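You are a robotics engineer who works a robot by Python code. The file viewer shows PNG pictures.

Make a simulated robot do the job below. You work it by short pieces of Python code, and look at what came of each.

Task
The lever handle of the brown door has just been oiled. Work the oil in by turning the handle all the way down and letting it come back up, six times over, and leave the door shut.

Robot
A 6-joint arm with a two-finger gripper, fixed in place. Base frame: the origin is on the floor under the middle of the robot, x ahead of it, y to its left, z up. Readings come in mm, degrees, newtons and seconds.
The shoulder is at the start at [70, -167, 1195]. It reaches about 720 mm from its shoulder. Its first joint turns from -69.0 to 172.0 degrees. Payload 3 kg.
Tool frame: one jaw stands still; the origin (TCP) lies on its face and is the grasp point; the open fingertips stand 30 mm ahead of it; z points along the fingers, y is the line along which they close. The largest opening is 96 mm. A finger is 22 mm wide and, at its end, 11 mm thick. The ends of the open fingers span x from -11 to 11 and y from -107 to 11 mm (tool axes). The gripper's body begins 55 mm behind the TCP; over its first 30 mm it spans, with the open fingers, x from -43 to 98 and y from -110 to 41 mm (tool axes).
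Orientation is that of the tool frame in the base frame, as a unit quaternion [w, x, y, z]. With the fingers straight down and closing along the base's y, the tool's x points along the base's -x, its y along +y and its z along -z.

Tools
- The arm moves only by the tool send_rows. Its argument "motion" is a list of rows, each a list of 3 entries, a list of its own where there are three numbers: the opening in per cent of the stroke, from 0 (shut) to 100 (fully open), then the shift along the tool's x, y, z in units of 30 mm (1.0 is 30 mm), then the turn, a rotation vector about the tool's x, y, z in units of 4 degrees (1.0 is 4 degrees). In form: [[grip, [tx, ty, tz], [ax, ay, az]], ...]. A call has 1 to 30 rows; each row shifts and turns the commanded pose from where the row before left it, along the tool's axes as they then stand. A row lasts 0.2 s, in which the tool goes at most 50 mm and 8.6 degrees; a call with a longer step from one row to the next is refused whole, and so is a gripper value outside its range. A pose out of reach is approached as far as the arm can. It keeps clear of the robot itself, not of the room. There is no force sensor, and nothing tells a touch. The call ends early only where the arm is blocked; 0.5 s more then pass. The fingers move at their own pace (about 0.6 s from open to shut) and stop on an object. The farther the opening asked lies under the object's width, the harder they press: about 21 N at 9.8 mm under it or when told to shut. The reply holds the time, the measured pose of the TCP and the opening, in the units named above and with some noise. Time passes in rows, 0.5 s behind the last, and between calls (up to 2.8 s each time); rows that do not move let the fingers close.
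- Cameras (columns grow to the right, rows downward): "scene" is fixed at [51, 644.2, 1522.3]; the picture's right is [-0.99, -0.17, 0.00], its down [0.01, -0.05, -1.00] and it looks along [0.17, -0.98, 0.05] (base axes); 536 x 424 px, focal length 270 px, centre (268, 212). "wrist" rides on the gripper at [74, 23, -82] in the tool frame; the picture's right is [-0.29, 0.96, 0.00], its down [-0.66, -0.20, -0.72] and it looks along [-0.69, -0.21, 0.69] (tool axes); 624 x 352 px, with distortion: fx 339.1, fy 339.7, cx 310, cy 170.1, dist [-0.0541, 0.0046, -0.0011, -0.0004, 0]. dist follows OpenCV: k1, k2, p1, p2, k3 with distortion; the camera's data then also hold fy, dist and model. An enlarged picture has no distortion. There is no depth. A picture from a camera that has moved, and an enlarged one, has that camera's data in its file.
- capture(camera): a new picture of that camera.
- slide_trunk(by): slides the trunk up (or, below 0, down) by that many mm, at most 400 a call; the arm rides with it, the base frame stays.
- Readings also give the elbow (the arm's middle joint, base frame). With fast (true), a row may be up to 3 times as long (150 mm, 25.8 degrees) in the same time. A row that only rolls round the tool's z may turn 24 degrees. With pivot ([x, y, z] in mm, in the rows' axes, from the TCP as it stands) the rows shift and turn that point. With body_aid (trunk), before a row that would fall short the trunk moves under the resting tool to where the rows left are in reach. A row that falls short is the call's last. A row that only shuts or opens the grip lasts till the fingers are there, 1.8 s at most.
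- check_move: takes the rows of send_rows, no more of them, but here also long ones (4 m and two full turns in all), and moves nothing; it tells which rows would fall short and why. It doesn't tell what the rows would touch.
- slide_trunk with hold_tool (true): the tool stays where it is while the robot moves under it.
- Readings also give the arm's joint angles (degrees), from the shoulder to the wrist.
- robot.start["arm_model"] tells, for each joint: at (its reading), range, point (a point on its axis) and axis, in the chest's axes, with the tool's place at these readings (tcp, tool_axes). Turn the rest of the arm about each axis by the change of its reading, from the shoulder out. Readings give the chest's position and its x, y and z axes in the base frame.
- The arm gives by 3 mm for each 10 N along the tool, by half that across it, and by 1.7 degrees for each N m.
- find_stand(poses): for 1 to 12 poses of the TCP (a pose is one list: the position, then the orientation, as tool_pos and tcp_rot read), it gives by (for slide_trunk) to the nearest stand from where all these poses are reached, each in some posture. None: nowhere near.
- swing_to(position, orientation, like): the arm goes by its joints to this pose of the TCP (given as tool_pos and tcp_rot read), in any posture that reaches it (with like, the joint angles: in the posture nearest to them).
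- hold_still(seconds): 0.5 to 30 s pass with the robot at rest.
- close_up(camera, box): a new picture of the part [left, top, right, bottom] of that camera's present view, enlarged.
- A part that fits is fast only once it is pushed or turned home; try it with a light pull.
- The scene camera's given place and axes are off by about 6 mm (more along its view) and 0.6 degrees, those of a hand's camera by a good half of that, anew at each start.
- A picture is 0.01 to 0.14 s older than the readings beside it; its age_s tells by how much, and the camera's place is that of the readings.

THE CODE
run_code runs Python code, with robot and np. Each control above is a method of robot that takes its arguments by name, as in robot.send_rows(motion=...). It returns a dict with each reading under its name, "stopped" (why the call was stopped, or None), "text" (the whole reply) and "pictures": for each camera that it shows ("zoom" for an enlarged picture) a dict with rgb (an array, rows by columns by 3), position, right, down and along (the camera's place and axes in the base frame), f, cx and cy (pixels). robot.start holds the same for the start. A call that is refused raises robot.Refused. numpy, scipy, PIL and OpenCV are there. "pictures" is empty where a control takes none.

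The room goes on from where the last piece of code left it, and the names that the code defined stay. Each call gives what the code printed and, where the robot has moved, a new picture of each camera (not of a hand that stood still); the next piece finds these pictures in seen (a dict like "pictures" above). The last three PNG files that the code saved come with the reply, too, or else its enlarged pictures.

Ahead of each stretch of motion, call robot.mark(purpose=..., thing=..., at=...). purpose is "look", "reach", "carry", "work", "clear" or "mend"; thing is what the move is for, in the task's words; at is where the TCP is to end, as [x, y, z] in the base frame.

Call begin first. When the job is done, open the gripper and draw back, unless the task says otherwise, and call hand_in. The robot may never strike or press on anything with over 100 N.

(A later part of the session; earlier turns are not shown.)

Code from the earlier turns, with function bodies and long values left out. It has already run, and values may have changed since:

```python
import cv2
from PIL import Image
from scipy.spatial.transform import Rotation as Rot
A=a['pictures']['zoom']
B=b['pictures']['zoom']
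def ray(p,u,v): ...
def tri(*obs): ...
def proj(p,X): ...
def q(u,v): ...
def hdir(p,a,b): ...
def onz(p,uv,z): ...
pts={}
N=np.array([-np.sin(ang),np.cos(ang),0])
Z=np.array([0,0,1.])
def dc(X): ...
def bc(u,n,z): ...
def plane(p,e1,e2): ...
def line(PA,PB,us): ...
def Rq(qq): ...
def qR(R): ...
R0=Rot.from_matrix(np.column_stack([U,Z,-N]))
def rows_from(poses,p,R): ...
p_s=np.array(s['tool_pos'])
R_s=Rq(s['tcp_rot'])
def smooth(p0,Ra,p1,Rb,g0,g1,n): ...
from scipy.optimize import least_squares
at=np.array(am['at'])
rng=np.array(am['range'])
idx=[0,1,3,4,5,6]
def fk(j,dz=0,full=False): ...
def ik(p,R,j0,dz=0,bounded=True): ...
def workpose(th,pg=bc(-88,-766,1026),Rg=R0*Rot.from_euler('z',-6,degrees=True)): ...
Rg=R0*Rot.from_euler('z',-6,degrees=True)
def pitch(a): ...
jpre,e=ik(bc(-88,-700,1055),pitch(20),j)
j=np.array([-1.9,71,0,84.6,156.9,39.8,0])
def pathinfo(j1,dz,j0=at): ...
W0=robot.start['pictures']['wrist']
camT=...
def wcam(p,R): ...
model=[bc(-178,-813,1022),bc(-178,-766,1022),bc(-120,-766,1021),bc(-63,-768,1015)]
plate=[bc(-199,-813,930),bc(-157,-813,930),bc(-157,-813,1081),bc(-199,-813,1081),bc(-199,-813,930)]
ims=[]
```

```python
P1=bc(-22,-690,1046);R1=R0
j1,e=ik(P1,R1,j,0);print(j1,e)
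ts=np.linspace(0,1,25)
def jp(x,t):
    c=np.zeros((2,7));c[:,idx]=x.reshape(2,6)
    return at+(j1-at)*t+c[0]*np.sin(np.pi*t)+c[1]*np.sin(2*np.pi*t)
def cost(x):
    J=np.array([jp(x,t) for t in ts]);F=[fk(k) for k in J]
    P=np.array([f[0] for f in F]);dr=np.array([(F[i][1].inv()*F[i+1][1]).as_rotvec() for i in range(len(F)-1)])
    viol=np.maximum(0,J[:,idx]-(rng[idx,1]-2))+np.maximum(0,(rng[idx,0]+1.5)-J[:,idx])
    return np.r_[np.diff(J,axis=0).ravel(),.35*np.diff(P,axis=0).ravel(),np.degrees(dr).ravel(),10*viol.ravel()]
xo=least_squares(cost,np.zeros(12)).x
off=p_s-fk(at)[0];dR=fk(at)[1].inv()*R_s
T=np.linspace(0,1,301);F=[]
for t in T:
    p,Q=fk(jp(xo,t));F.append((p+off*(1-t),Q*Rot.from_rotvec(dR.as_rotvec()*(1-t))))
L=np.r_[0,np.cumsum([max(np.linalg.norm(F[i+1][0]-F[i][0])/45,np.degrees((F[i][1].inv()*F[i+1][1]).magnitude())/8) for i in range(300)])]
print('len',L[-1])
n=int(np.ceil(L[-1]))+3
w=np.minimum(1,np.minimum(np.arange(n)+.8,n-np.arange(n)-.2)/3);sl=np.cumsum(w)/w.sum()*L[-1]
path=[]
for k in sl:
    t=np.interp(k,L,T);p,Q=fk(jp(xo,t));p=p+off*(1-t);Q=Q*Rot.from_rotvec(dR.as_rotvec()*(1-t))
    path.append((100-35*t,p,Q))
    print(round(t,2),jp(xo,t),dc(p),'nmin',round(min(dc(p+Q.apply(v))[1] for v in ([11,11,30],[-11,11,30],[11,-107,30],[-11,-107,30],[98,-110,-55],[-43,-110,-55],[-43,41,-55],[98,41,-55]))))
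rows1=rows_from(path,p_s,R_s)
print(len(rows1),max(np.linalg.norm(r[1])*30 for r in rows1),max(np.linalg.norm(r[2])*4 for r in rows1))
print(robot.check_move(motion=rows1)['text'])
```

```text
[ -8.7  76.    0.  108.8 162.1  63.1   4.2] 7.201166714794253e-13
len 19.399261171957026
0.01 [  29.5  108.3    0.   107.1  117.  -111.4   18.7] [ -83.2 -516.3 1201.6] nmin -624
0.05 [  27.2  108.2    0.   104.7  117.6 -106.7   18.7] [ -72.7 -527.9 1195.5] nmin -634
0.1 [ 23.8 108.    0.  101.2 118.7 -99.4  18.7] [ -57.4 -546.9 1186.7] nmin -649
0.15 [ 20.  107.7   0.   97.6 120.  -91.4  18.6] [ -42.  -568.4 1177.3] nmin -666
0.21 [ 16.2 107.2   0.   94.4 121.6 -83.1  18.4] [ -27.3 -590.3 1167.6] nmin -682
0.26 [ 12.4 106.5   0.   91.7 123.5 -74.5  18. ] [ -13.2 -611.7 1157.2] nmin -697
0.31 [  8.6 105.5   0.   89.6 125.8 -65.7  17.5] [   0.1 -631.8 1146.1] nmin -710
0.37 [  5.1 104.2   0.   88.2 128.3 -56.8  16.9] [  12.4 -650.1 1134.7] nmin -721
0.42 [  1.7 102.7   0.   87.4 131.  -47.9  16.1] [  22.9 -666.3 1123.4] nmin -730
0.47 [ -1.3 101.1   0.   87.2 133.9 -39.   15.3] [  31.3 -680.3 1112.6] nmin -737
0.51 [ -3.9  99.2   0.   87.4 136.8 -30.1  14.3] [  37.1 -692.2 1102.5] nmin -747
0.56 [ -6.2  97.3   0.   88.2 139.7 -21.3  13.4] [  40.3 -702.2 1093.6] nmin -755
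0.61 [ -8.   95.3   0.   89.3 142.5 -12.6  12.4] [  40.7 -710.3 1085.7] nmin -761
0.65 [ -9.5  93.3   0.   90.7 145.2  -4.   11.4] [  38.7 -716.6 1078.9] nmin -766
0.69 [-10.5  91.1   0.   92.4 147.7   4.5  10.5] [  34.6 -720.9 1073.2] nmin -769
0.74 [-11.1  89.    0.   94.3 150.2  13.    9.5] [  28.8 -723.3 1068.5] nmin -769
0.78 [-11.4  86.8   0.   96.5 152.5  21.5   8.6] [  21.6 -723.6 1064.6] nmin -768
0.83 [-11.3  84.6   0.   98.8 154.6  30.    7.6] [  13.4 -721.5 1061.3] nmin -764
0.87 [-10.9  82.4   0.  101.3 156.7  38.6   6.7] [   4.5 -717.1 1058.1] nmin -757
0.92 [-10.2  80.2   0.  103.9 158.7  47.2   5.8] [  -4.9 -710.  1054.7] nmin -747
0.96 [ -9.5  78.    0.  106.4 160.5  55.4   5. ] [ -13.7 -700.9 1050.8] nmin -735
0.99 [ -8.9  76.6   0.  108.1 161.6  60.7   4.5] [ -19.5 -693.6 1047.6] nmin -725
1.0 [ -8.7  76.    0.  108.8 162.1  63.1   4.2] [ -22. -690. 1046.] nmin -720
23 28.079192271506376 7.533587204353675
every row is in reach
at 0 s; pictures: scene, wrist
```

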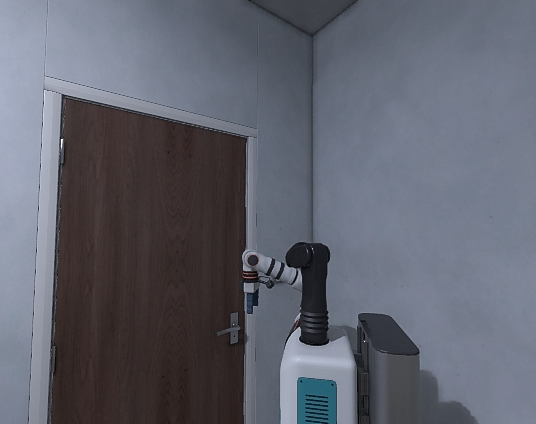

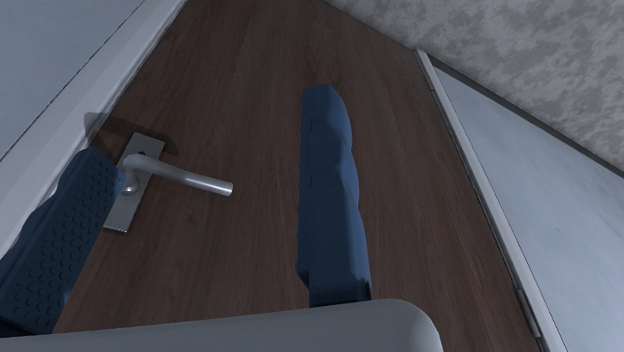

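```python
P1=bc(-25,-708,1046);R1=R0
j1,e=ik(P1,R1,j,0);print(j1,e)
def cost(x):
    J=np.array([jp(x,t) for t in ts]);F=[fk(k) for k in J]
    P=np.array([f[0] for f in F]);dr=np.array([(F[i][1].inv()*F[i+1][1]).as_rotvec() for i in range(len(F)-1)])
    viol=np.maximum(0,J[:,idx]-(rng[idx,1]-2))+np.maximum(0,(rng[idx,0]+1.5)-J[:,idx])
    back=np.maximum(0,np.diff(P@N)+1)
    return np.r_[np.diff(J,axis=0).ravel(),.35*np.diff(P,axis=0).ravel(),np.degrees(dr).ravel(),10*viol.ravel(),3*back]
xo=least_squares(cost,xo).x
F=[]
for t in T:
    p,Q=fk(jp(xo,t));F.append((p+off*(1-t),Q*Rot.from_rotvec(dR.as_rotvec()*(1-t))))
L=np.r_[0,np.cumsum([max(np.linalg.norm(F[i+1][0]-F[i][0])/45,np.degrees((F[i][1].inv()*F[i+1][1]).magnitude())/8) for i in range(300)])]
n=int(np.ceil(L[-1]))+3
w=np.minimum(1,np.minimum(np.arange(n)+.8,n-np.arange(n)-.2)/3);sl=np.cumsum(w)/w.sum()*L[-1]
path=[]
for k in sl:
    t=np.interp(k,L,T);p,Q=fk(jp(xo,t));p=p+off*(1-t);Q=Q*Rot.from_rotvec(dR.as_rotvec()*(1-t))
    path.append((70,p,Q))
    print(round(t,2),jp(xo,t),dc(p),'nmin',round(min(dc(p+Q.apply(v))[1] for v in ([11,11,30],[-11,11,30],[11,-80,30],[-11,-80,30],[98,-110,-55],[-43,-110,-55],[-43,41,-55],[98,41,-55]))))
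rows1=rows_from(path,p_s,R_s)
print(len(rows1),max(np.linalg.norm(r[1])*30 for r in rows1),max(np.linalg.norm(r[2])*4 for r in rows1))
print(robot.check_move(motion=rows1)['text'])
```

```text
[ -4.7  72.5   0.  104.  161.7  58.1   0.5] 4.655480617071324e-13
0.01 [  29.5  108.3    0.   107.   117.1 -111.5   18.6] [ -83.3 -516.  1201.5] nmin -624
0.04 [  27.3  108.2    0.   104.5  118.1 -107.    18.5] [ -73.1 -526.7 1195.4] nmin -633
0.09 [  23.8  108.     0.   100.7  119.6 -100.    18.2] [ -57.9 -544.7 1186.5] nmin -648
0.14 [ 20.1 107.6   0.   96.9 121.4 -92.2  17.8] [ -42.1 -565.1 1176.8] nmin -664
0.19 [ 16.2 107.    0.   93.8 123.4 -83.9  17.3] [ -26.1 -586.  1166.4] nmin -680
0.24 [ 12.3 106.1   0.   91.4 125.6 -75.   16.7] [  -9.7 -606.3 1154.9] nmin -694
0.29 [  8.4 104.9   0.   89.9 128.1 -65.8  15.9] [   7.1 -625.  1142. ] nmin -707
0.34 [  4.6 103.4   0.   89.3 130.7 -56.1  15. ] [  23.6 -641.1 1128.3] nmin -717
0.39 [  1.1 101.6   0.   89.5 133.4 -46.4  13.9] [  38.8 -654.2 1114.3] nmin -723
0.44 [ -2.1  99.6   0.   90.3 136.2 -36.6  12.8] [  51.6 -664.5 1100.8] nmin -726
0.49 [ -5.   97.4   0.   91.6 139.  -26.9  11.6] [  61.3 -672.4 1088.2] nmin -726
0.54 [ -7.4  95.1   0.   93.3 141.7 -17.5  10.4] [  67.2 -678.5 1077.2] nmin -725
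0.58 [ -9.3  92.8   0.   95.1 144.4  -8.4   9.2] [  69.1 -683.5 1067.7] nmin -729
0.63 [-10.7  90.4   0.   96.9 146.9   0.4   8. ] [  67.3 -687.7 1060. ] nmin -732
0.67 [-11.6  88.1   0.   98.6 149.3   8.8   6.9] [  62.1 -691.7 1054.1] nmin -735
0.72 [-12.   85.7   0.  100.1 151.5  16.9   5.8] [  53.9 -695.4 1049.9] nmin -737
0.77 [-11.8  83.4   0.  101.4 153.6  24.6   4.8] [  43.3 -699.  1047.4] nmin -739
0.81 [-11.1  81.1   0.  102.5 155.5  32.    3.8] [  30.7 -702.5 1046.4] nmin -741
0.86 [ -9.9  78.8   0.  103.2 157.2  39.1   2.9] [  16.8 -705.5 1046.4] nmin -742
0.91 [ -8.3  76.6   0.  103.6 158.9  45.9   2. ] [   1.9 -707.8 1046.9] nmin -743
0.96 [ -6.5  74.5   0.  103.9 160.3  52.2   1.2] [ -12.2 -708.8 1047. ] nmin -741
0.99 [ -5.3  73.1   0.  104.  161.3  56.3   0.7] [ -21.1 -708.4 1046.5] nmin -739
1.0 [ -4.7  72.5   0.  104.  161.7  58.1   0.5] [ -25. -708. 1046.] nmin -738
23 28.60673857356818 7.628363012829365
every row is in reach
at 0 s; pictures: scene, wrist
```

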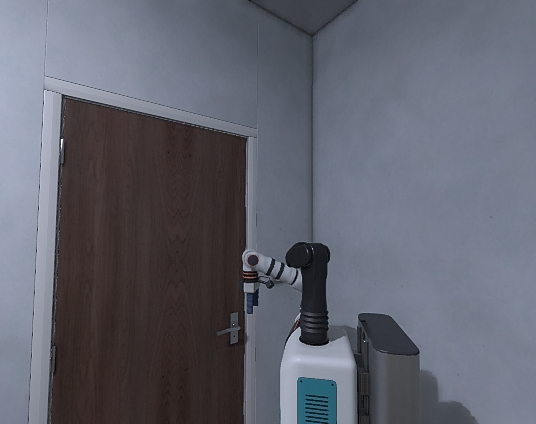

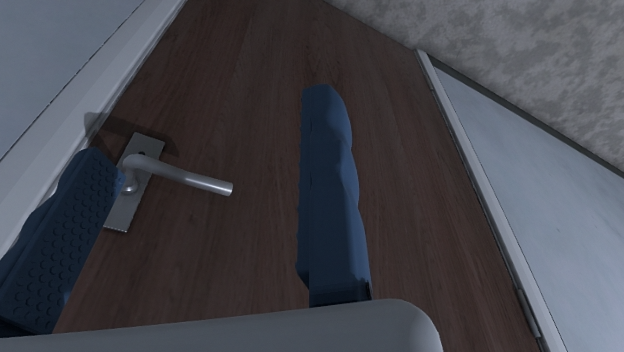

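```python
robot.mark(purpose='reach',thing='lever handle of the brown door',at=P1.tolist())
r=robot.send_rows(motion=rows1);print(r['text'])
def pose(r): return np.array(r['tool_pos']),Rq(r['tcp_rot'])
p,R=pose(r);print(dc(p),np.degrees((R1.inv()*R).as_rotvec()))
cmd=(P1,R1)
```

```text
time_s: 5.7
tool_pos: [485.0, -515.1, 1048.3]
tcp_rot: [0.651, 0.654, 0.275, 0.271]
gripper_width: 66.7
joint angles: [-5.0, 73.3, 0.0, 105.4, 162.7, 59.4, 0.1]
elbow: [88.5, -420.2, 1119.4]
joints allow a turn about the tool's z of: [170.0, -170.0]
trunk travel left (down, up): [-772.0, 168.0]
chest position: [-0.3, -2.8, 1194.6]
chest axes: [[1.0, 0.0, -0.0003], [0.0, 1.0, 0.0027], [0.0003, -0.0027, 1.0]]
[ -24.4 -707.1 1048.3] [ 0.3  0.2 -0.2]
at 6 s; pictures: scene, wrist
```

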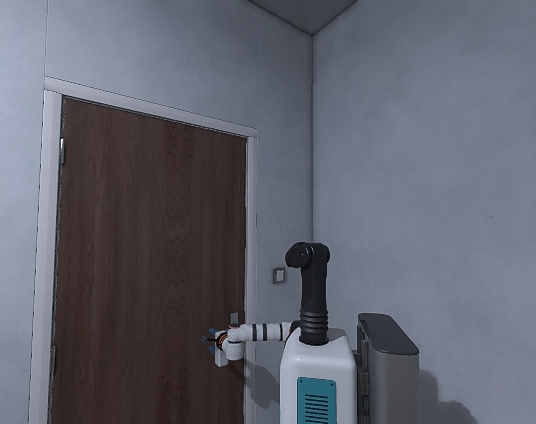

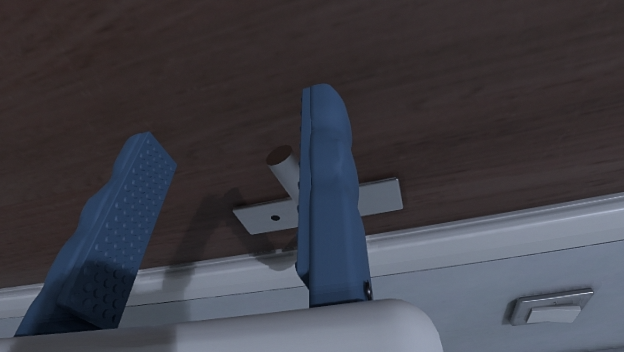

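```python
E=robot.close_up(camera='wrist',box=[215,130,420,246])['pictures']['zoom']
G=robot.close_up(camera='scene',box=[185,295,275,366])['pictures']['zoom']
Image.fromarray(E['rgb']).resize((1560,int(E['rgb'].shape[0]*2.5)),Image.LANCZOS).save('E.png')
Image.fromarray(G['rgb']).resize((1340,1060),Image.LANCZOS).save('G.png')
for k,v in pts.items(): print(k,proj(E,v)*2.5+.75)
print(E['position'],E['rgb'].shape)
```

```text
BR [266.9 728.3]
BL [129.1 546.2]
TL [1397.2  317.5]
key [457.  606.8]
tip [494.9 112.6]
rose [928.4 550.5]
bend [825.4 628.3]
[ 480.9 -403.2 1070.8] (350, 624, 3)
at 6 s; pictures: E.png, G.png
```

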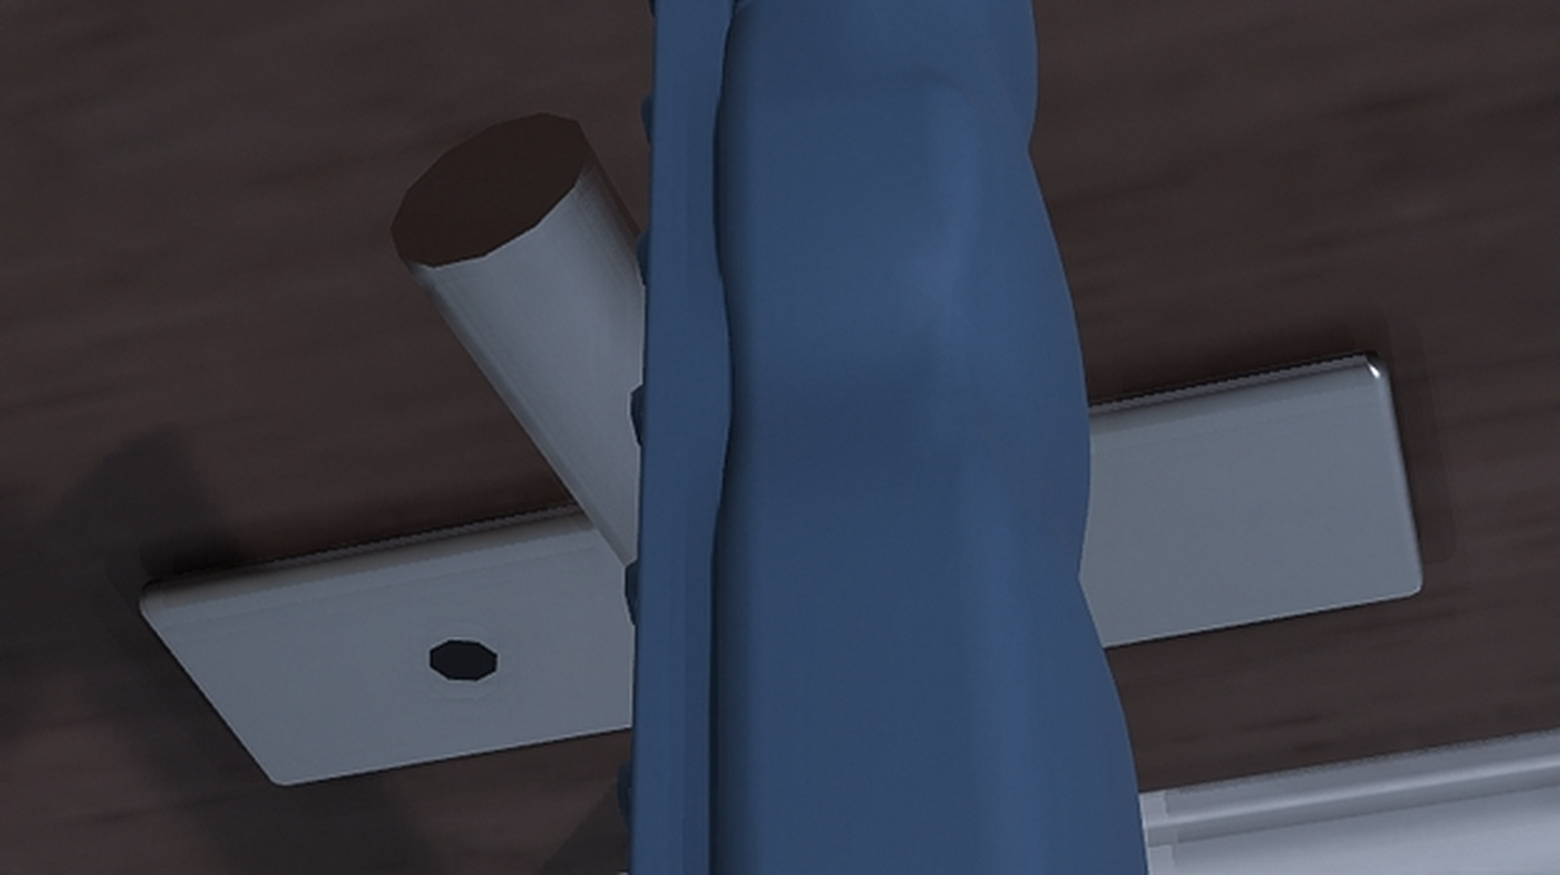

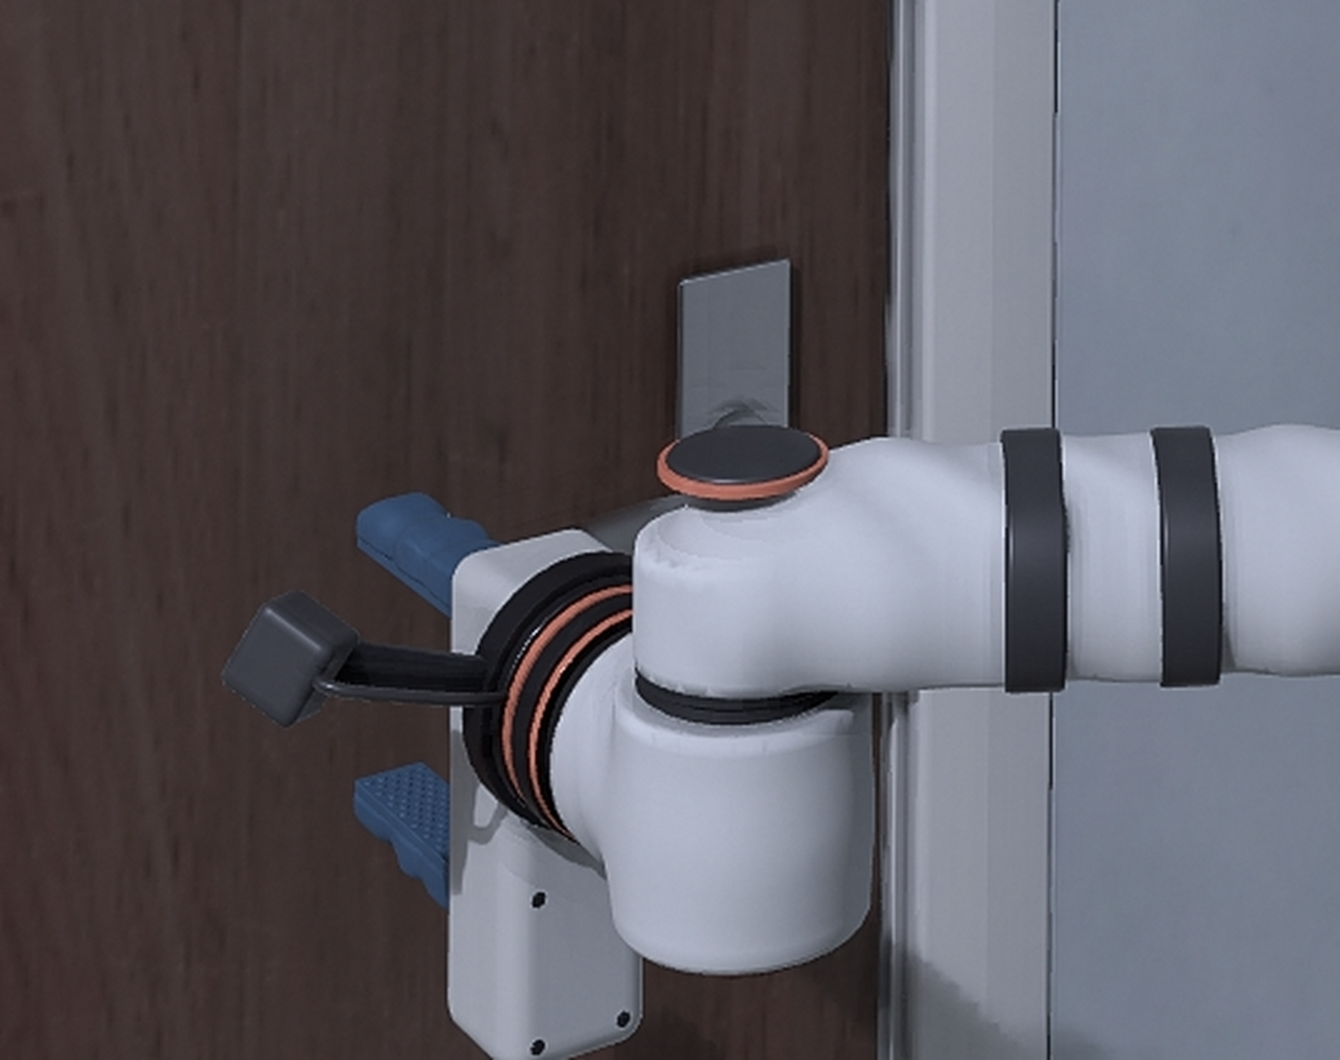

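```python
def pert(p,dt,dr):
    # small shift and turn in the camera's own axes
    M=np.column_stack([p['right'],p['down'],p['along']]);M2=M@Rot.from_rotvec(np.radians(dr)).as_matrix()
    w=dict(p);w['position']=p['position']+M@dt;w['right'],w['down'],w['along']=M2.T;return w
pE,RE=pose(r)
obs=[('A','BR',(563,778)),('A','BL',(454,808)),('A','TL',(457,353)),('A','TR',(566,332)),('A','key',(511,688)),('A','tip',(260,658)),('A','rose',(519,520)),
     ('B','BR',(569,136)),('B','BL',(762,203)),('B','TL',(519,757)),('B','key',(614,271)),('B','tip',(1166,490)),('B','rose',(531,480)),
     ('E','BR',(277,788)),('E','BL',(137,600)),('E','TL',(1385,366)),('E','TR',(1425,593)),('E','key',(463,660)),('E','tip',(490,190)),
     ('A','f1',(697,357)),('A','f2',(788,359)),('A','f3',(869,241)),('B','f4',(320,226)),('B','f3',(518,416)),
     ('G','g1',(355,780)),('G','g2',(423,761))]
def unpack(x):
    u0,n0,z0,psi,w,h,zk,zs=x[:8];tip=x[8:11]
    a_=np.radians(psi);u_=np.array([np.cos(a_),np.sin(a_),0]);n_=np.array([-np.sin(a_),np.cos(a_),0]);c0=bc(u0,n0,z0)
    X=dict(BR=c0-w*u_-h*Z,BL=c0+w*u_-h*Z,TL=c0+w*u_+h*Z,TR=c0-w*u_+h*Z,key=c0+(zk-z0)*Z,rose=c0+(zs-z0)*Z+3*n_,tip=bc(*tip))
    for k,v in dict(f1=[-11,11,30],f2=[11,11,30],f3=[11,-96.1,30],f4=[-11,-96.1,30]).items(): X[k]=p_s+R_s.apply(v)
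    X['g1']=pE+RE.apply([11,-66.7,30]);X['g2']=pE+RE.apply([-11,-66.7,30])
    cams=dict(A=pert(A,x[11:14],x[14:17]),G=pert(G,x[11:14],x[14:17]),B=pert(B,x[17:20]+x[23:26],x[20:23]+x[26:29]),E=pert(E,x[17:20]+x[29:32],x[20:23]+x[32:35]))
    return X,cams
for k,v in dict(f3=[11,-96.1,30],f4=[-11,-96.1,30]).items(): print(k,proj(B,p_s+R_s.apply(v))*2.5)
```

```text
f3 [285.9 178.3]
f4 [498.7 384.1]
at 6 s; pictures: none, as the robot has not moved
```

```python
obs=[o for o in obs if not (o[0]=='B' and o[1][0]=='f')]+[('B','f3',(320,226)),('B','f4',(518,416))]
def res(x,use_f=True):
    X,cams=unpack(x);out=[]
    for c_,k,uv in obs:
        sg=1.0
        if k[0] in 'fg': sg=(4 if c_=='B' else 1.5) if use_f else 1e3
        if k=='rose': sg=2
        out+=list((proj(cams[c_],X[k])-np.array(q(*uv)))/sg)
    out+=[(x[3]-45.25)/.3]+list(x[11:14]/np.array([4,4,8]))+list(x[14:17]/.4)+list(x[17:20]/2.5)+list(x[20:23]/.3)+list(x[23:26]/.4)+list(x[26:29]/.1)+list(x[29:32]/.4)+list(x[32:35]/.1)
    return np.array(out)
x0=np.r_[-178,-813,1005,45.25,21,75,965,1022,-63,-766,1016,np.zeros(24)]
np.set_printoptions(precision=2,suppress=True)
for uf in (False,True):
    o=least_squares(res,x0,args=(uf,));xb=o.x
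    cov=np.linalg.inv(o.jac.T@o.jac)
    print(o.cost,xb[:11],'\n sd',np.sqrt(np.diag(cov))[:11],'\n',xb[11:23])
    print(res(xb,uf)[:2*len(obs)].reshape(-1,2).T)
X_,cams=unpack(xb)
A_,B_=A,B;A,B=cams['A'],cams['B']
print('inner');line(plane(A,[(430,573),(550,551)],[(440,623),(565,601)]),plane(B,[(640,283),(890,380)],[(600,363),(865,452)]),[-160,-120])
print('outer');line(plane(A,[(252,631),(425,574)],[(268,685),(440,623)]),plane(B,[(905,384),(1172,451)],[(880,456),(1150,528)]),[-118,-90,-63])
A,B=A_,B_
```

```text
14.86972022887962 [-179.62 -810.45 1004.69   45.07   20.85   74.23  964.33 1021.94  -65.29
 -763.57 1015.02] 
 sd [1.55 2.38 2.23 0.27 0.22 0.51 2.42 2.38 1.24 2.3  2.22] 
 [ 0.07  1.94  1.71  0.02  0.03 -0.12 -0.65 -2.57 -1.81  0.06  0.03  0.15]
[[ 0.24 -0.04  0.35  0.37 -0.37 -0.21 -0.65  0.19  0.89 -0.19  0.94 -0.09
  -3.04  0.7  -0.51  0.1  -0.04 -0.54  0.2   0.   -0.   -0.    0.    0.
  -0.    0.  ]
 [-0.84 -0.45  0.75  0.    0.25  0.6  -0.53  0.04 -0.42  0.35  1.15 -0.21
  -1.92  0.17  1.5   0.18  0.09 -1.96 -0.07 -0.   -0.   -0.   -0.   -0.
  -0.    0.  ]]
20.29206498480126 [-178.85 -808.18 1007.14   45.05   20.79   73.98  966.9  1024.32  -64.86
 -761.73 1017.15] 
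 sd [1.05 1.65 1.22 0.27 0.2  0.35 1.32 1.51 0.89 1.52 1.11] 
 [-0.67  2.22  8.93 -0.02  0.04 -0.13  0.58 -2.27 -3.62 -0.    0.09  0.15]
[[ 0.31 -0.14  0.27  0.47 -0.38 -0.75 -0.65  0.13  0.83 -0.02  0.94 -0.25
  -3.    0.72 -0.35  0.18 -0.22 -0.47  0.36  1.29 -1.17 -0.67  0.57  0.76
  -0.78  0.03]
 [-0.56 -0.12  0.54 -0.25  0.46  1.14 -0.54  0.08 -0.38  0.36  1.18 -0.25
  -1.9   0.11  1.51  0.31  0.06 -1.97 -0.02 -0.26  0.53 -0.08 -0.68 -0.79
  -0.55  0.16]]
inner
  [-160.   -755.81 1023.1 ] r 7.738261942854592 7.745033723359569
  [-120.   -756.25 1025.39] r 7.4837594910756025 7.001832708103791
outer
  [-118.   -757.2  1024.43] r 7.68058863097724 7.062660596968584
  [ -90.   -759.04 1021.21] r 7.948700137292292 7.514209202710475
  [ -63.   -760.82 1018.11] r 8.207236232667753 7.9496310725333785
at 6 s; pictures: none, as the robot has not moved
```

```python
cp=robot.capture(camera='wrist');print(cp['text']);print(cp.keys())
AX=bc(-179,-760,1024)
Pg=bc(-89,-762,1029.3);Rg=R0*Rot.from_euler('z',-6.5,degrees=True)
p,R=pose(r)
n=7;w=np.array([.5,1,1.2,1.2,1,.7,.35]);tt=np.cumsum(w)/w.sum()
a0,a1=dc(p),dc(Pg);path=[]
for t in tt:
    path.append((70-35*t,bc(a0[0]+(a1[0]-a0[0])*t,a0[1]+(a1[1]-a0[1])*t,a0[2]+(a1[2]-a0[2])*t**1.4),R*Rot.from_rotvec((R.inv()*Rg).as_rotvec()*t)))
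rows2=rows_from(path,p,R)
for g,P,Q in path: print(round(g),dc(P))
full=path+[(0,*workpose(th,Pg,Rg)) for th in range(5,66,5)]
print(robot.check_move(motion=rows_from(full,p,R))['text'])
```

```text
taken
dict_keys(['stopped', 'text', 'taken', 'pictures'])
67 [ -29.8  -711.69 1047.71]
61 [ -40.66 -720.92 1045.54]
54 [ -53.7  -732.   1042.01]
47 [ -66.73 -743.08 1037.78]
41 [ -77.59 -752.31 1033.82]
37 [ -85.2  -758.77 1030.85]
35 [ -89.  -762.  1029.3]
every row is in reach
at 6 s; pictures: scene, wrist
```

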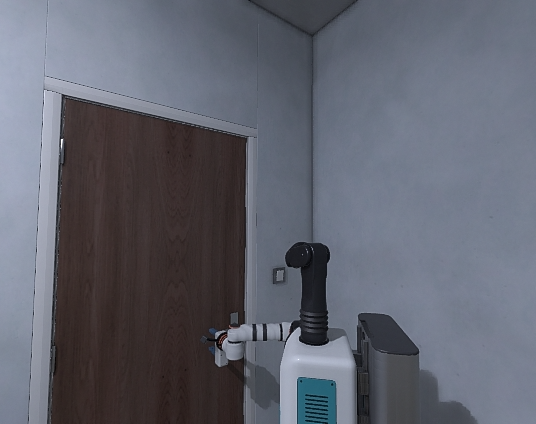

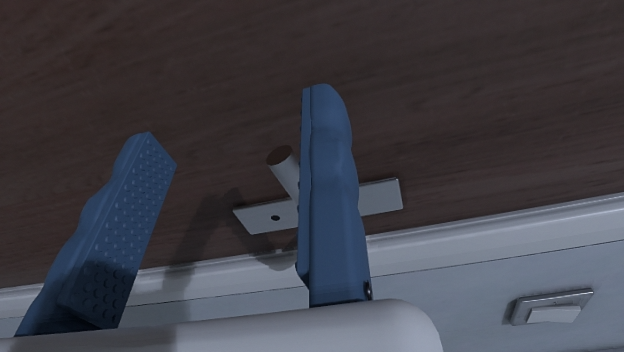

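```python
robot.mark(purpose='reach',thing='lever handle of the brown door',at=Pg.tolist())
r=robot.send_rows(motion=rows2);print(r['text'])
p,R=pose(r);print(dc(p),np.degrees((Rg.inv()*R).as_rotvec()))
H=robot.close_up(camera='wrist',box=[160,40,440,300])['pictures']['zoom']
im=cv2.resize(H['rgb'],None,fx=2.5,fy=2.5,interpolation=cv2.INTER_CUBIC)
Hc=pert(H,xb[17:20],xb[20:23])
for X in (X_['tip'],X_['key'],X_['BL'],X_['BR'],p,bc(-90,-759,1021.2)):
    cv2.circle(im,tuple(np.int32(proj(Hc,X)*2.5+.75).tolist()),4,(255,255,0),-1)
Image.fromarray(im).save('H.png')
```

```text
time_s: 7.9
tool_pos: [478.7, -599.4, 1027.6]
tcp_rot: [0.668, 0.636, 0.305, 0.237]
gripper_width: 38.6
joint angles: [-4.4, 72.9, 0.0, 87.1, 156.9, 42.4, 1.8]
elbow: [90.4, -417.6, 1116.7]
joints allow a turn about the tool's z of: [170.0, -170.0]
trunk travel left (down, up): [-772.0, 168.0]
chest position: [-0.7, -2.6, 1194.6]
chest axes: [[1.0, 0.0, 0.0], [0.0, 1.0, 0.0025], [0.0, -0.0025, 1.0]]
[ -88.67 -761.95 1027.6 ] [-0.27 -0.13  0.41]
at 8 s; pictures: scene, wrist, H.png
```

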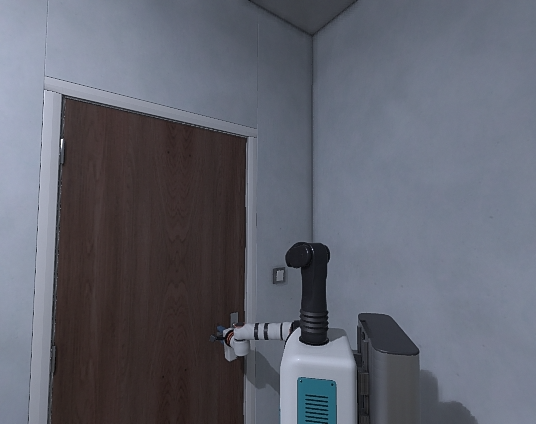

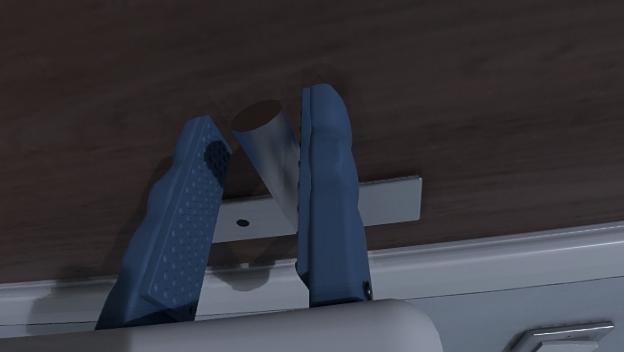

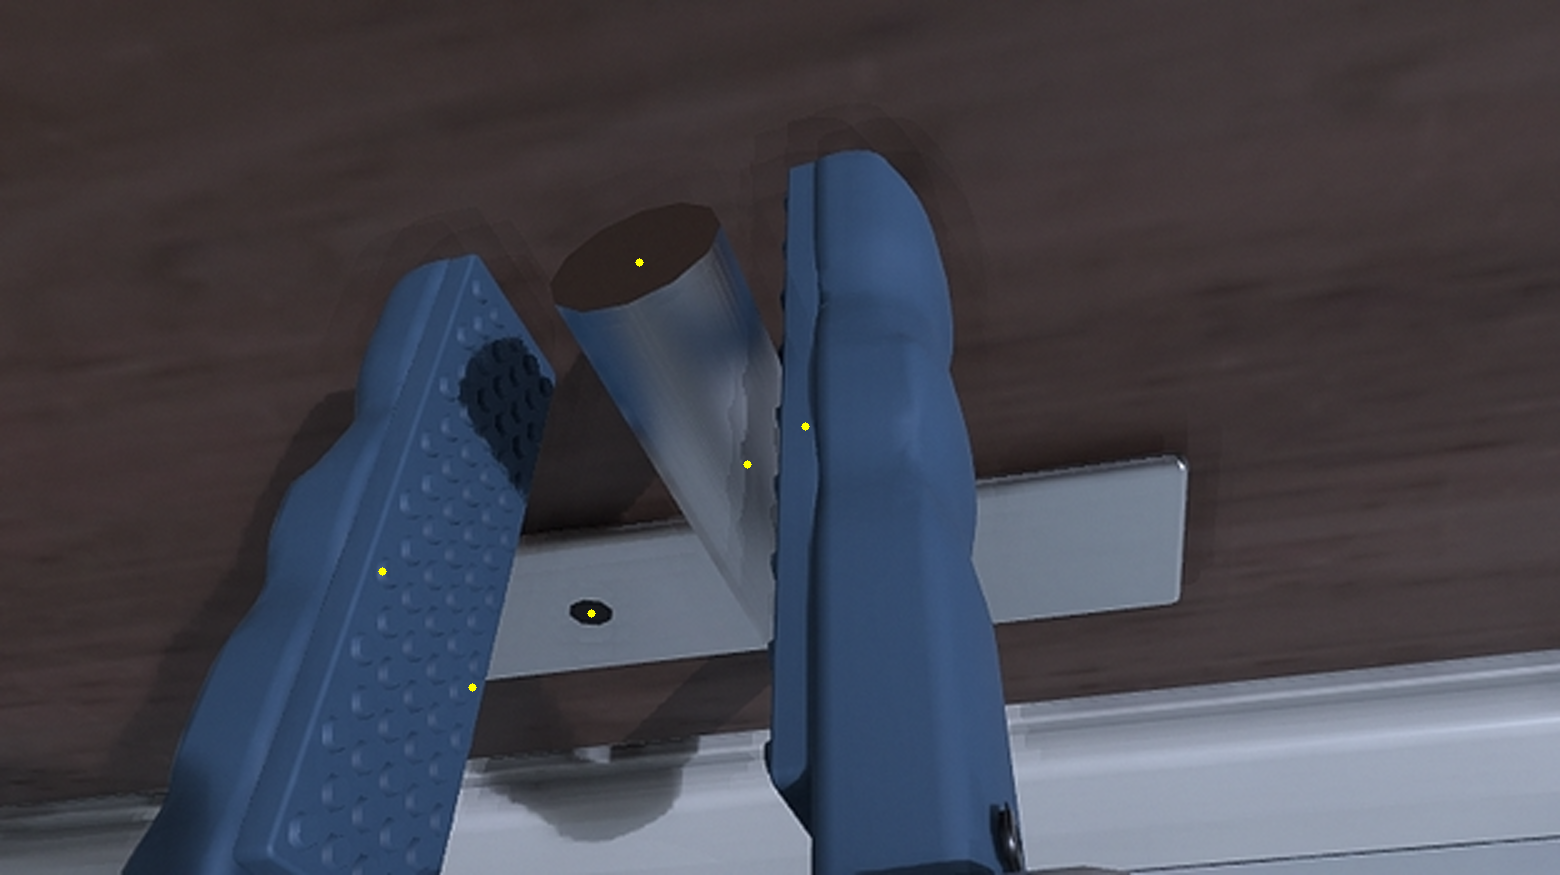

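```python
def state(r,th):
    p,R=pose(r);v=dc(p)-dc(AX);v0=dc(Pg)-dc(AX)
    a_=np.degrees(np.arctan2(v0[2],v0[0])-np.arctan2(v[2],v[0]))
    Pc,Rc=workpose(th,Pg,Rg)
    d=Rc.inv().apply(p-Pc);e=np.degrees((Rc.inv()*R).as_rotvec())
    print(f"t {r['time_s']} cmd {th:.1f} pos-angle {a_:.1f} roll {th-e[2]:.1f} d_tool {d} rot {e} n {dc(p)[1]:.1f} grip {r['gripper_width']} stopped {r['stopped']}")
    return a_,d
def turn(ths,g=0):
    global th_now
    rows=rows_from([(g,*workpose(t,Pg,Rg)) for t in ths],*workpose(th_now,Pg,Rg))
    r=robot.send_rows(motion=rows);th_now=ths[-1];return r
th_now=0
robot.mark(purpose='reach',thing='lever handle of the brown door',at=Pg.tolist())
r=robot.send_rows(motion=[[0,[0,0,0],[0,0,0]]]);state(r,0)
W_grip=robot.close_up(camera='wrist',box=[160,40,440,300])['pictures']['zoom']
if 11<r['gripper_width']<20:
    robot.mark(purpose='work',thing='lever handle of the brown door',at=workpose(40,Pg,Rg)[0].tolist())
    r=turn([2.5,7,12,17,21.5,24]);state(r,24)
    W24=robot.close_up(camera='wrist',box=[160,40,440,300])['pictures']['zoom']
```

```text
t 8.4 cmd 0.0 pos-angle 1.0 roll 0.4 d_tool [ 0.37 -1.57 -0.33] rot [-0.22 -0.02 -0.35] n -761.7 grip 15.9 stopped None
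t 10.0 cmd 24.0 pos-angle 24.5 roll 24.2 d_tool [ 1.49 -0.56  0.35] rot [-0.44 -0.1  -0.16] n -762.4 grip 15.6 stopped None
at 10 s; pictures: scene, wrist, 023_zoom.png, 025_zoom.png
```

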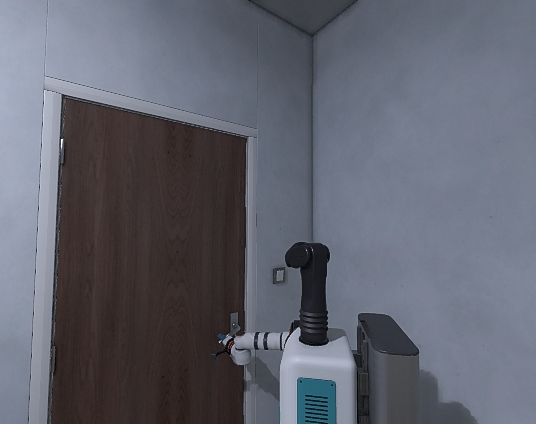

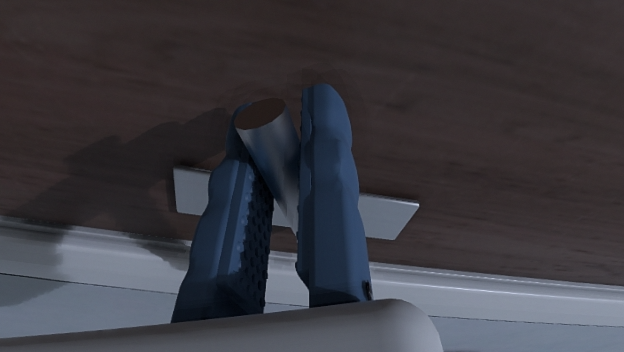

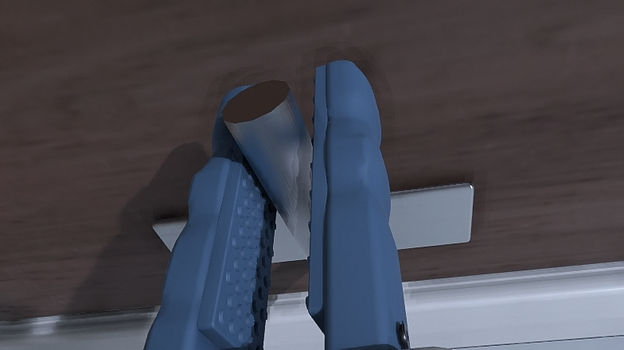

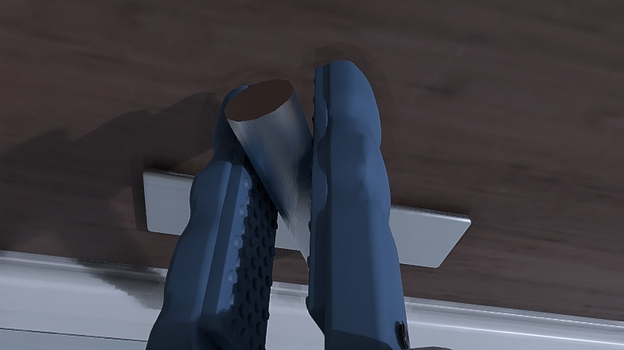

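```python
log=[(24,24.5,-0.56)]
for th in np.arange(27.5,63,3.5):
    r=turn([float(th)]);a_,d=state(r,th);log.append((th,a_,d[1]))
    if r['stopped'] or d[1]>1.6 or abs(d[2])>4: break
Wd=robot.close_up(camera='wrist',box=[160,40,440,300])['pictures']['zoom']
```

```text
t 10.6 cmd 27.5 pos-angle 27.7 roll 27.5 d_tool [2.67 0.18 0.7 ] rot [-0.12 -0.16 -0.01] n -762.7 grip 15.6 stopped None
t 11.1 cmd 31.0 pos-angle 30.5 roll 30.9 d_tool [ 2.14  1.15 -0.65] rot [-0.29 -0.11  0.09] n -761.4 grip 15.6 stopped None
t 11.7 cmd 34.5 pos-angle 34.4 roll 34.2 d_tool [ 3.41  0.72 -0.59] rot [-0.19 -0.16  0.28] n -761.4 grip 15.6 stopped None
t 12.2 cmd 38.0 pos-angle 38.3 roll 37.8 d_tool [ 3.15  0.06 -0.25] rot [-0.42 -0.13  0.18] n -761.8 grip 15.6 stopped None
t 12.8 cmd 41.5 pos-angle 41.2 roll 41.0 d_tool [2.55 0.98 0.87] rot [-0.12 -0.14  0.49] n -762.9 grip 15.6 stopped None
t 13.5 cmd 45.0 pos-angle 41.2 roll 43.6 d_tool [2.66 6.87 0.09] rot [-0.5  -0.13  1.42] n -762.1 grip 16.0 stopped None
at 13 s; pictures: scene, wrist, 033_zoom.png
```

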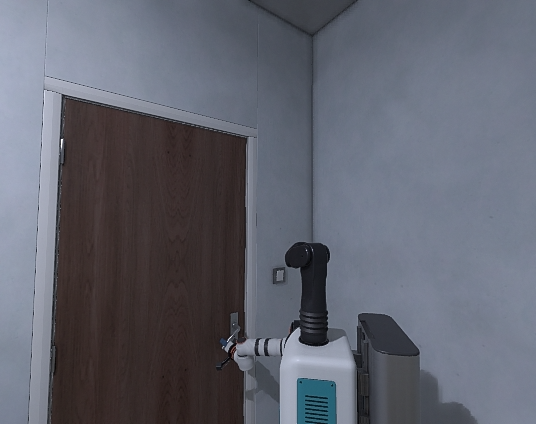

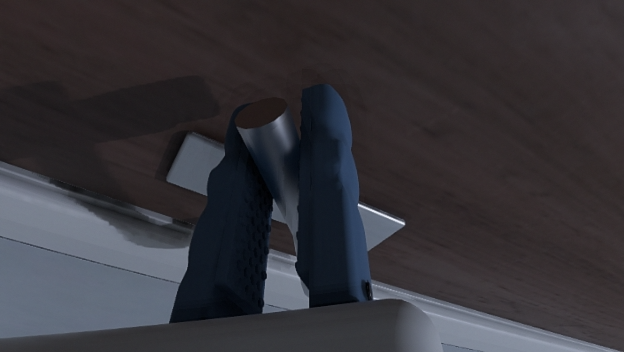

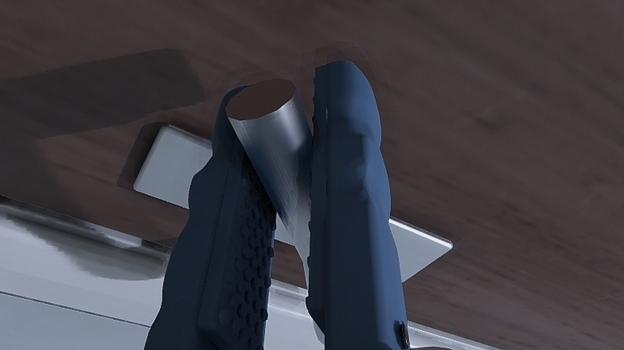

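```python
def wp(th):
    P,Q=workpose(th,Pg,Rg);return P+Q.apply([2.0*max(th,0)/42,0,0]),Q
cmd=workpose(th_now,Pg,Rg)
def go(ths):
    global cmd,th_now
    r=robot.send_rows(motion=rows_from([(0,*wp(t)) for t in ths],*cmd));cmd=wp(ths[-1]);th_now=ths[-1];return r
robot.mark(purpose='work',thing='lever handle of the brown door',at=wp(-0.5)[0].tolist())
r=go([40.5,33,25,17,9,2.5,-0.5]);state(r,-0.5)
Wu=robot.close_up(camera='wrist',box=[160,40,440,300])['pictures']['zoom']
Image.fromarray(np.vstack([W_grip['rgb'],Wu['rgb']])).resize((936,1050),Image.LANCZOS).save('cmp.png')
```

```text
t 15.4 cmd -0.5 pos-angle 1.4 roll 0.6 d_tool [ 1.74 -2.82  0.45] rot [ 0.06 -0.15 -1.09] n -762.5 grip 16.0 stopped None
at 15 s; pictures: scene, wrist, cmp.png
```

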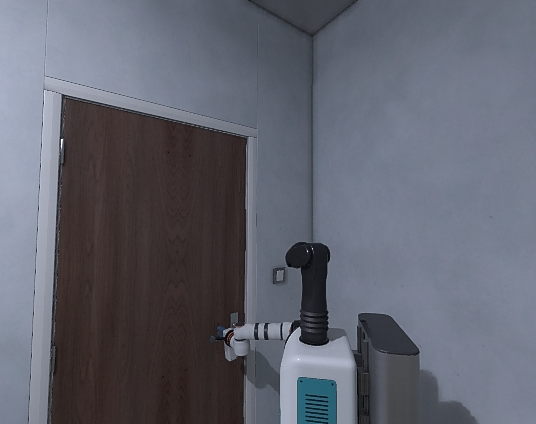

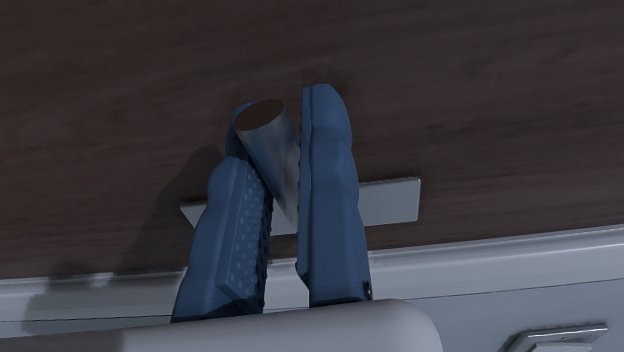

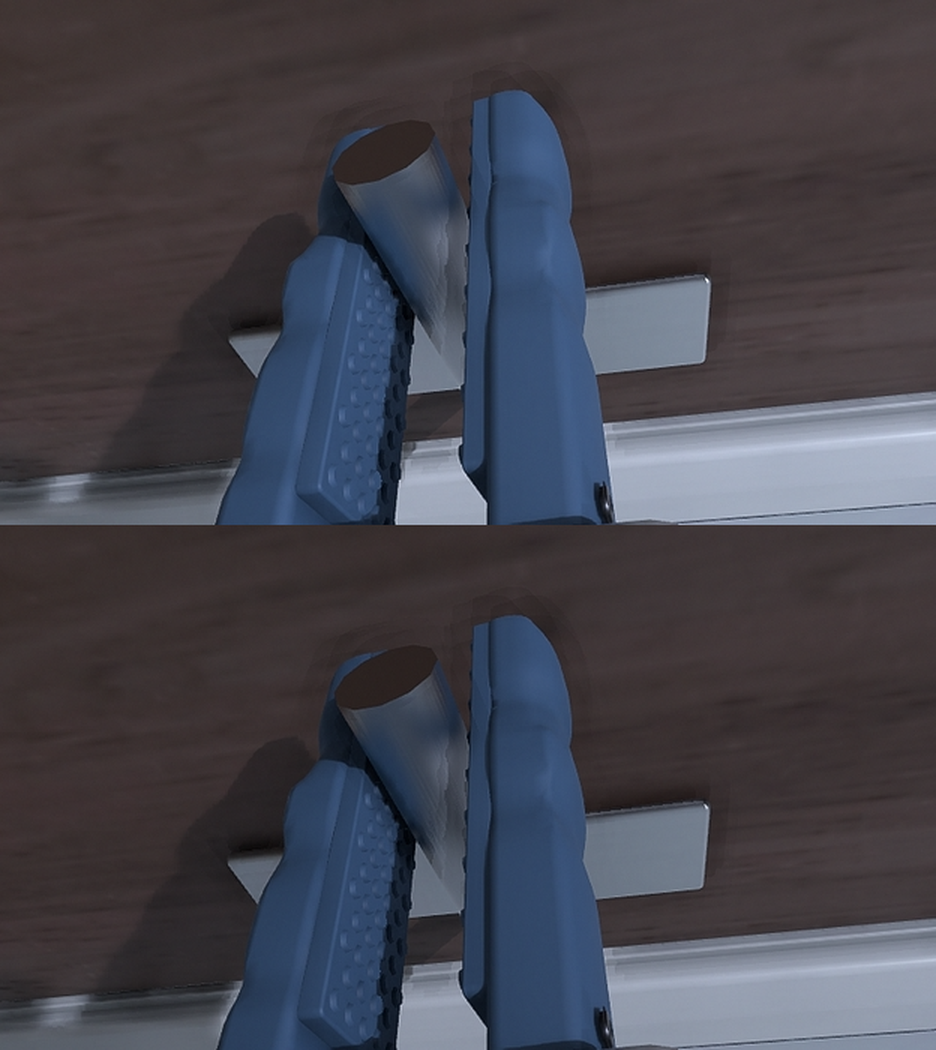

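```python
count=1;shots=[]
for k in range(5):
    robot.mark(purpose='work',thing='lever handle of the brown door',at=wp(42.8)[0].tolist())
    r=go([3.5,11.5,20,28.5,36,41,42.8]);a_,d=state(r,42.8)
    shots.append(robot.capture(camera='wrist')['pictures']['wrist']['rgb'][60:280,150:450])
    if r['stopped'] or a_<40 or abs(d[2])>4: print('check bottom');break
    robot.mark(purpose='work',thing='lever handle of the brown door',at=wp(-0.3)[0].tolist())
    r=go([39,31,22.5,14,6.5,1.5,-0.3]);a_,d=state(r,-0.3)
    shots.append(robot.capture(camera='wrist')['pictures']['wrist']['rgb'][60:280,150:450])
    if r['stopped'] or a_>2.6 or abs(d[2])>4: print('check top');break
    count+=1
print('strokes',count)
if len(shots)==10: Image.fromarray(np.vstack([np.hstack(shots[0::2]),np.hstack(shots[1::2])])).save('strokes.png')
```

```text
t 17.0 cmd 42.8 pos-angle 42.0 roll 42.0 d_tool [ 2.98  1.88 -0.9 ] rot [-0.57 -0.17  0.83] n -761.1 grip 15.6 stopped None
t 18.6 cmd -0.3 pos-angle 0.2 roll 0.8 d_tool [ 0.79 -0.69 -0.4 ] rot [-0.   -0.52 -1.1 ] n -761.6 grip 16.0 stopped None
t 20.3 cmd 42.8 pos-angle 41.9 roll 42.2 d_tool [ 4.67  2.3  -1.04] rot [-0.25 -0.28  0.65] n -761.0 grip 15.5 stopped None
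t 21.9 cmd -0.3 pos-angle 1.1 roll 0.8 d_tool [ 2.35 -1.93 -0.68] rot [-0.27 -0.27 -1.12] n -761.3 grip 16.0 stopped None
t 23.5 cmd 42.8 pos-angle 42.4 roll 42.1 d_tool [ 4.51  1.5  -1.61] rot [-0.31 -0.22  0.73] n -760.4 grip 15.8 stopped None
t 25.1 cmd -0.3 pos-angle 2.0 roll 0.8 d_tool [ 2.22 -3.35 -1.67] rot [-0.09 -0.34 -1.14] n -760.3 grip 16.1 stopped None
t 26.8 cmd 42.8 pos-angle 41.5 roll 42.1 d_tool [ 4.53  3.06 -1.11] rot [-0.17 -0.27  0.71] n -760.9 grip 15.6 stopped None
t 28.6 cmd -0.3 pos-angle 1.3 roll 0.8 d_tool [ 1.82 -2.29  0.03] rot [-0.02 -0.16 -1.11] n -762.0 grip 15.8 stopped None
t 30.2 cmd 42.8 pos-angle 41.6 roll 42.0 d_tool [ 4.67  2.76 -0.96] rot [-0.37 -0.17  0.81] n -761.0 grip 16.0 stopped None
t 32.0 cmd -0.3 pos-angle 2.0 roll 0.6 d_tool [ 1.58 -3.42 -0.33] rot [ 0.   -0.33 -0.93] n -761.7 grip 15.9 stopped None
strokes 6
at 32 s; pictures: scene, wrist, strokes.png
```

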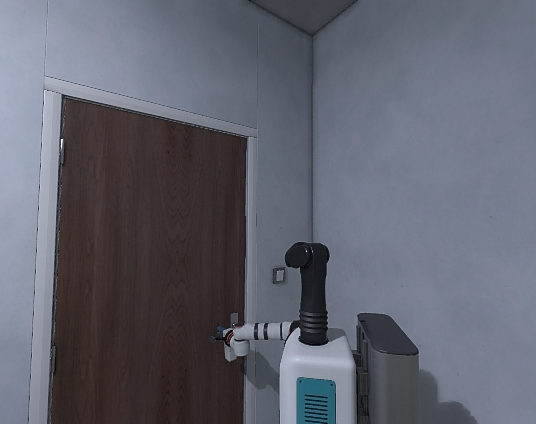

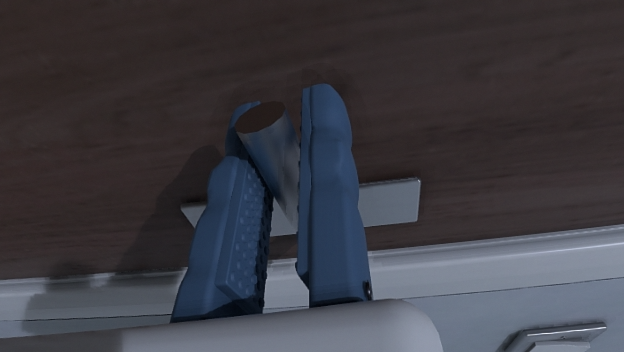

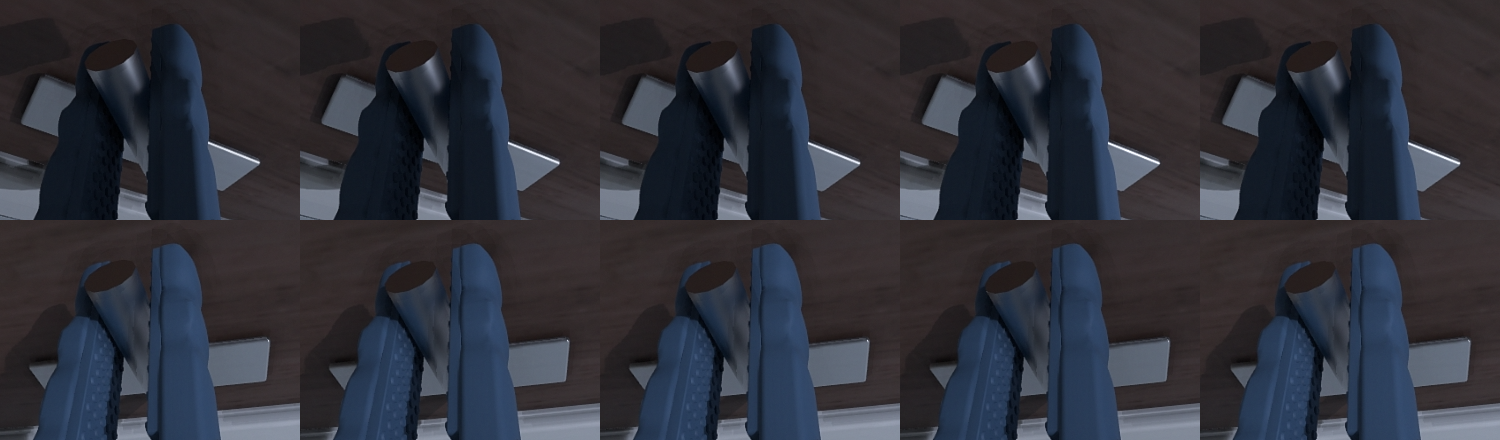

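```python
We=robot.close_up(camera='wrist',box=[160,40,440,300])['pictures']['zoom']
Image.fromarray(np.vstack([W_grip['rgb'],We['rgb']])).resize((936,1050),Image.LANCZOS).save('cmp.png')
a0=dc(cmd[0]);a1=np.array([5,-640,1042.]);w=np.array([.35,.7,1,1.2,1.2,1.2,1,.7,.35]);tt=np.cumsum(w)/w.sum()
path=[(45,*cmd)]
for t in tt:
    path.append((min(100,55+90*t),bc(a0[0]+(a1[0]-a0[0])*t,a0[1]+(a1[1]-a0[1])*t,a0[2]+(a1[2]-a0[2])*(1-(1-t)**4)),cmd[1]))
rows3=rows_from(path,*cmd)
for g,P,Q in path: print(round(g),dc(P))
print(robot.check_move(motion=rows3)['text'])
```

```text
45 [ -89.03 -762.   1029.77]
59 [ -84.75 -756.45 1031.85]
67 [ -76.21 -745.36 1035.2 ]
79 [ -64.   -729.52 1038.46]
93 [ -49.34 -710.51 1040.64]
100 [ -34.69 -691.49 1041.61]
100 [ -20.03 -672.48 1041.94]
100 [  -7.82 -656.64 1042.  ]
100 [   0.73 -645.55 1042.  ]
100 [   5. -640. 1042.]
every row is in reach
at 32 s; pictures: scene, wrist, cmp.png
```

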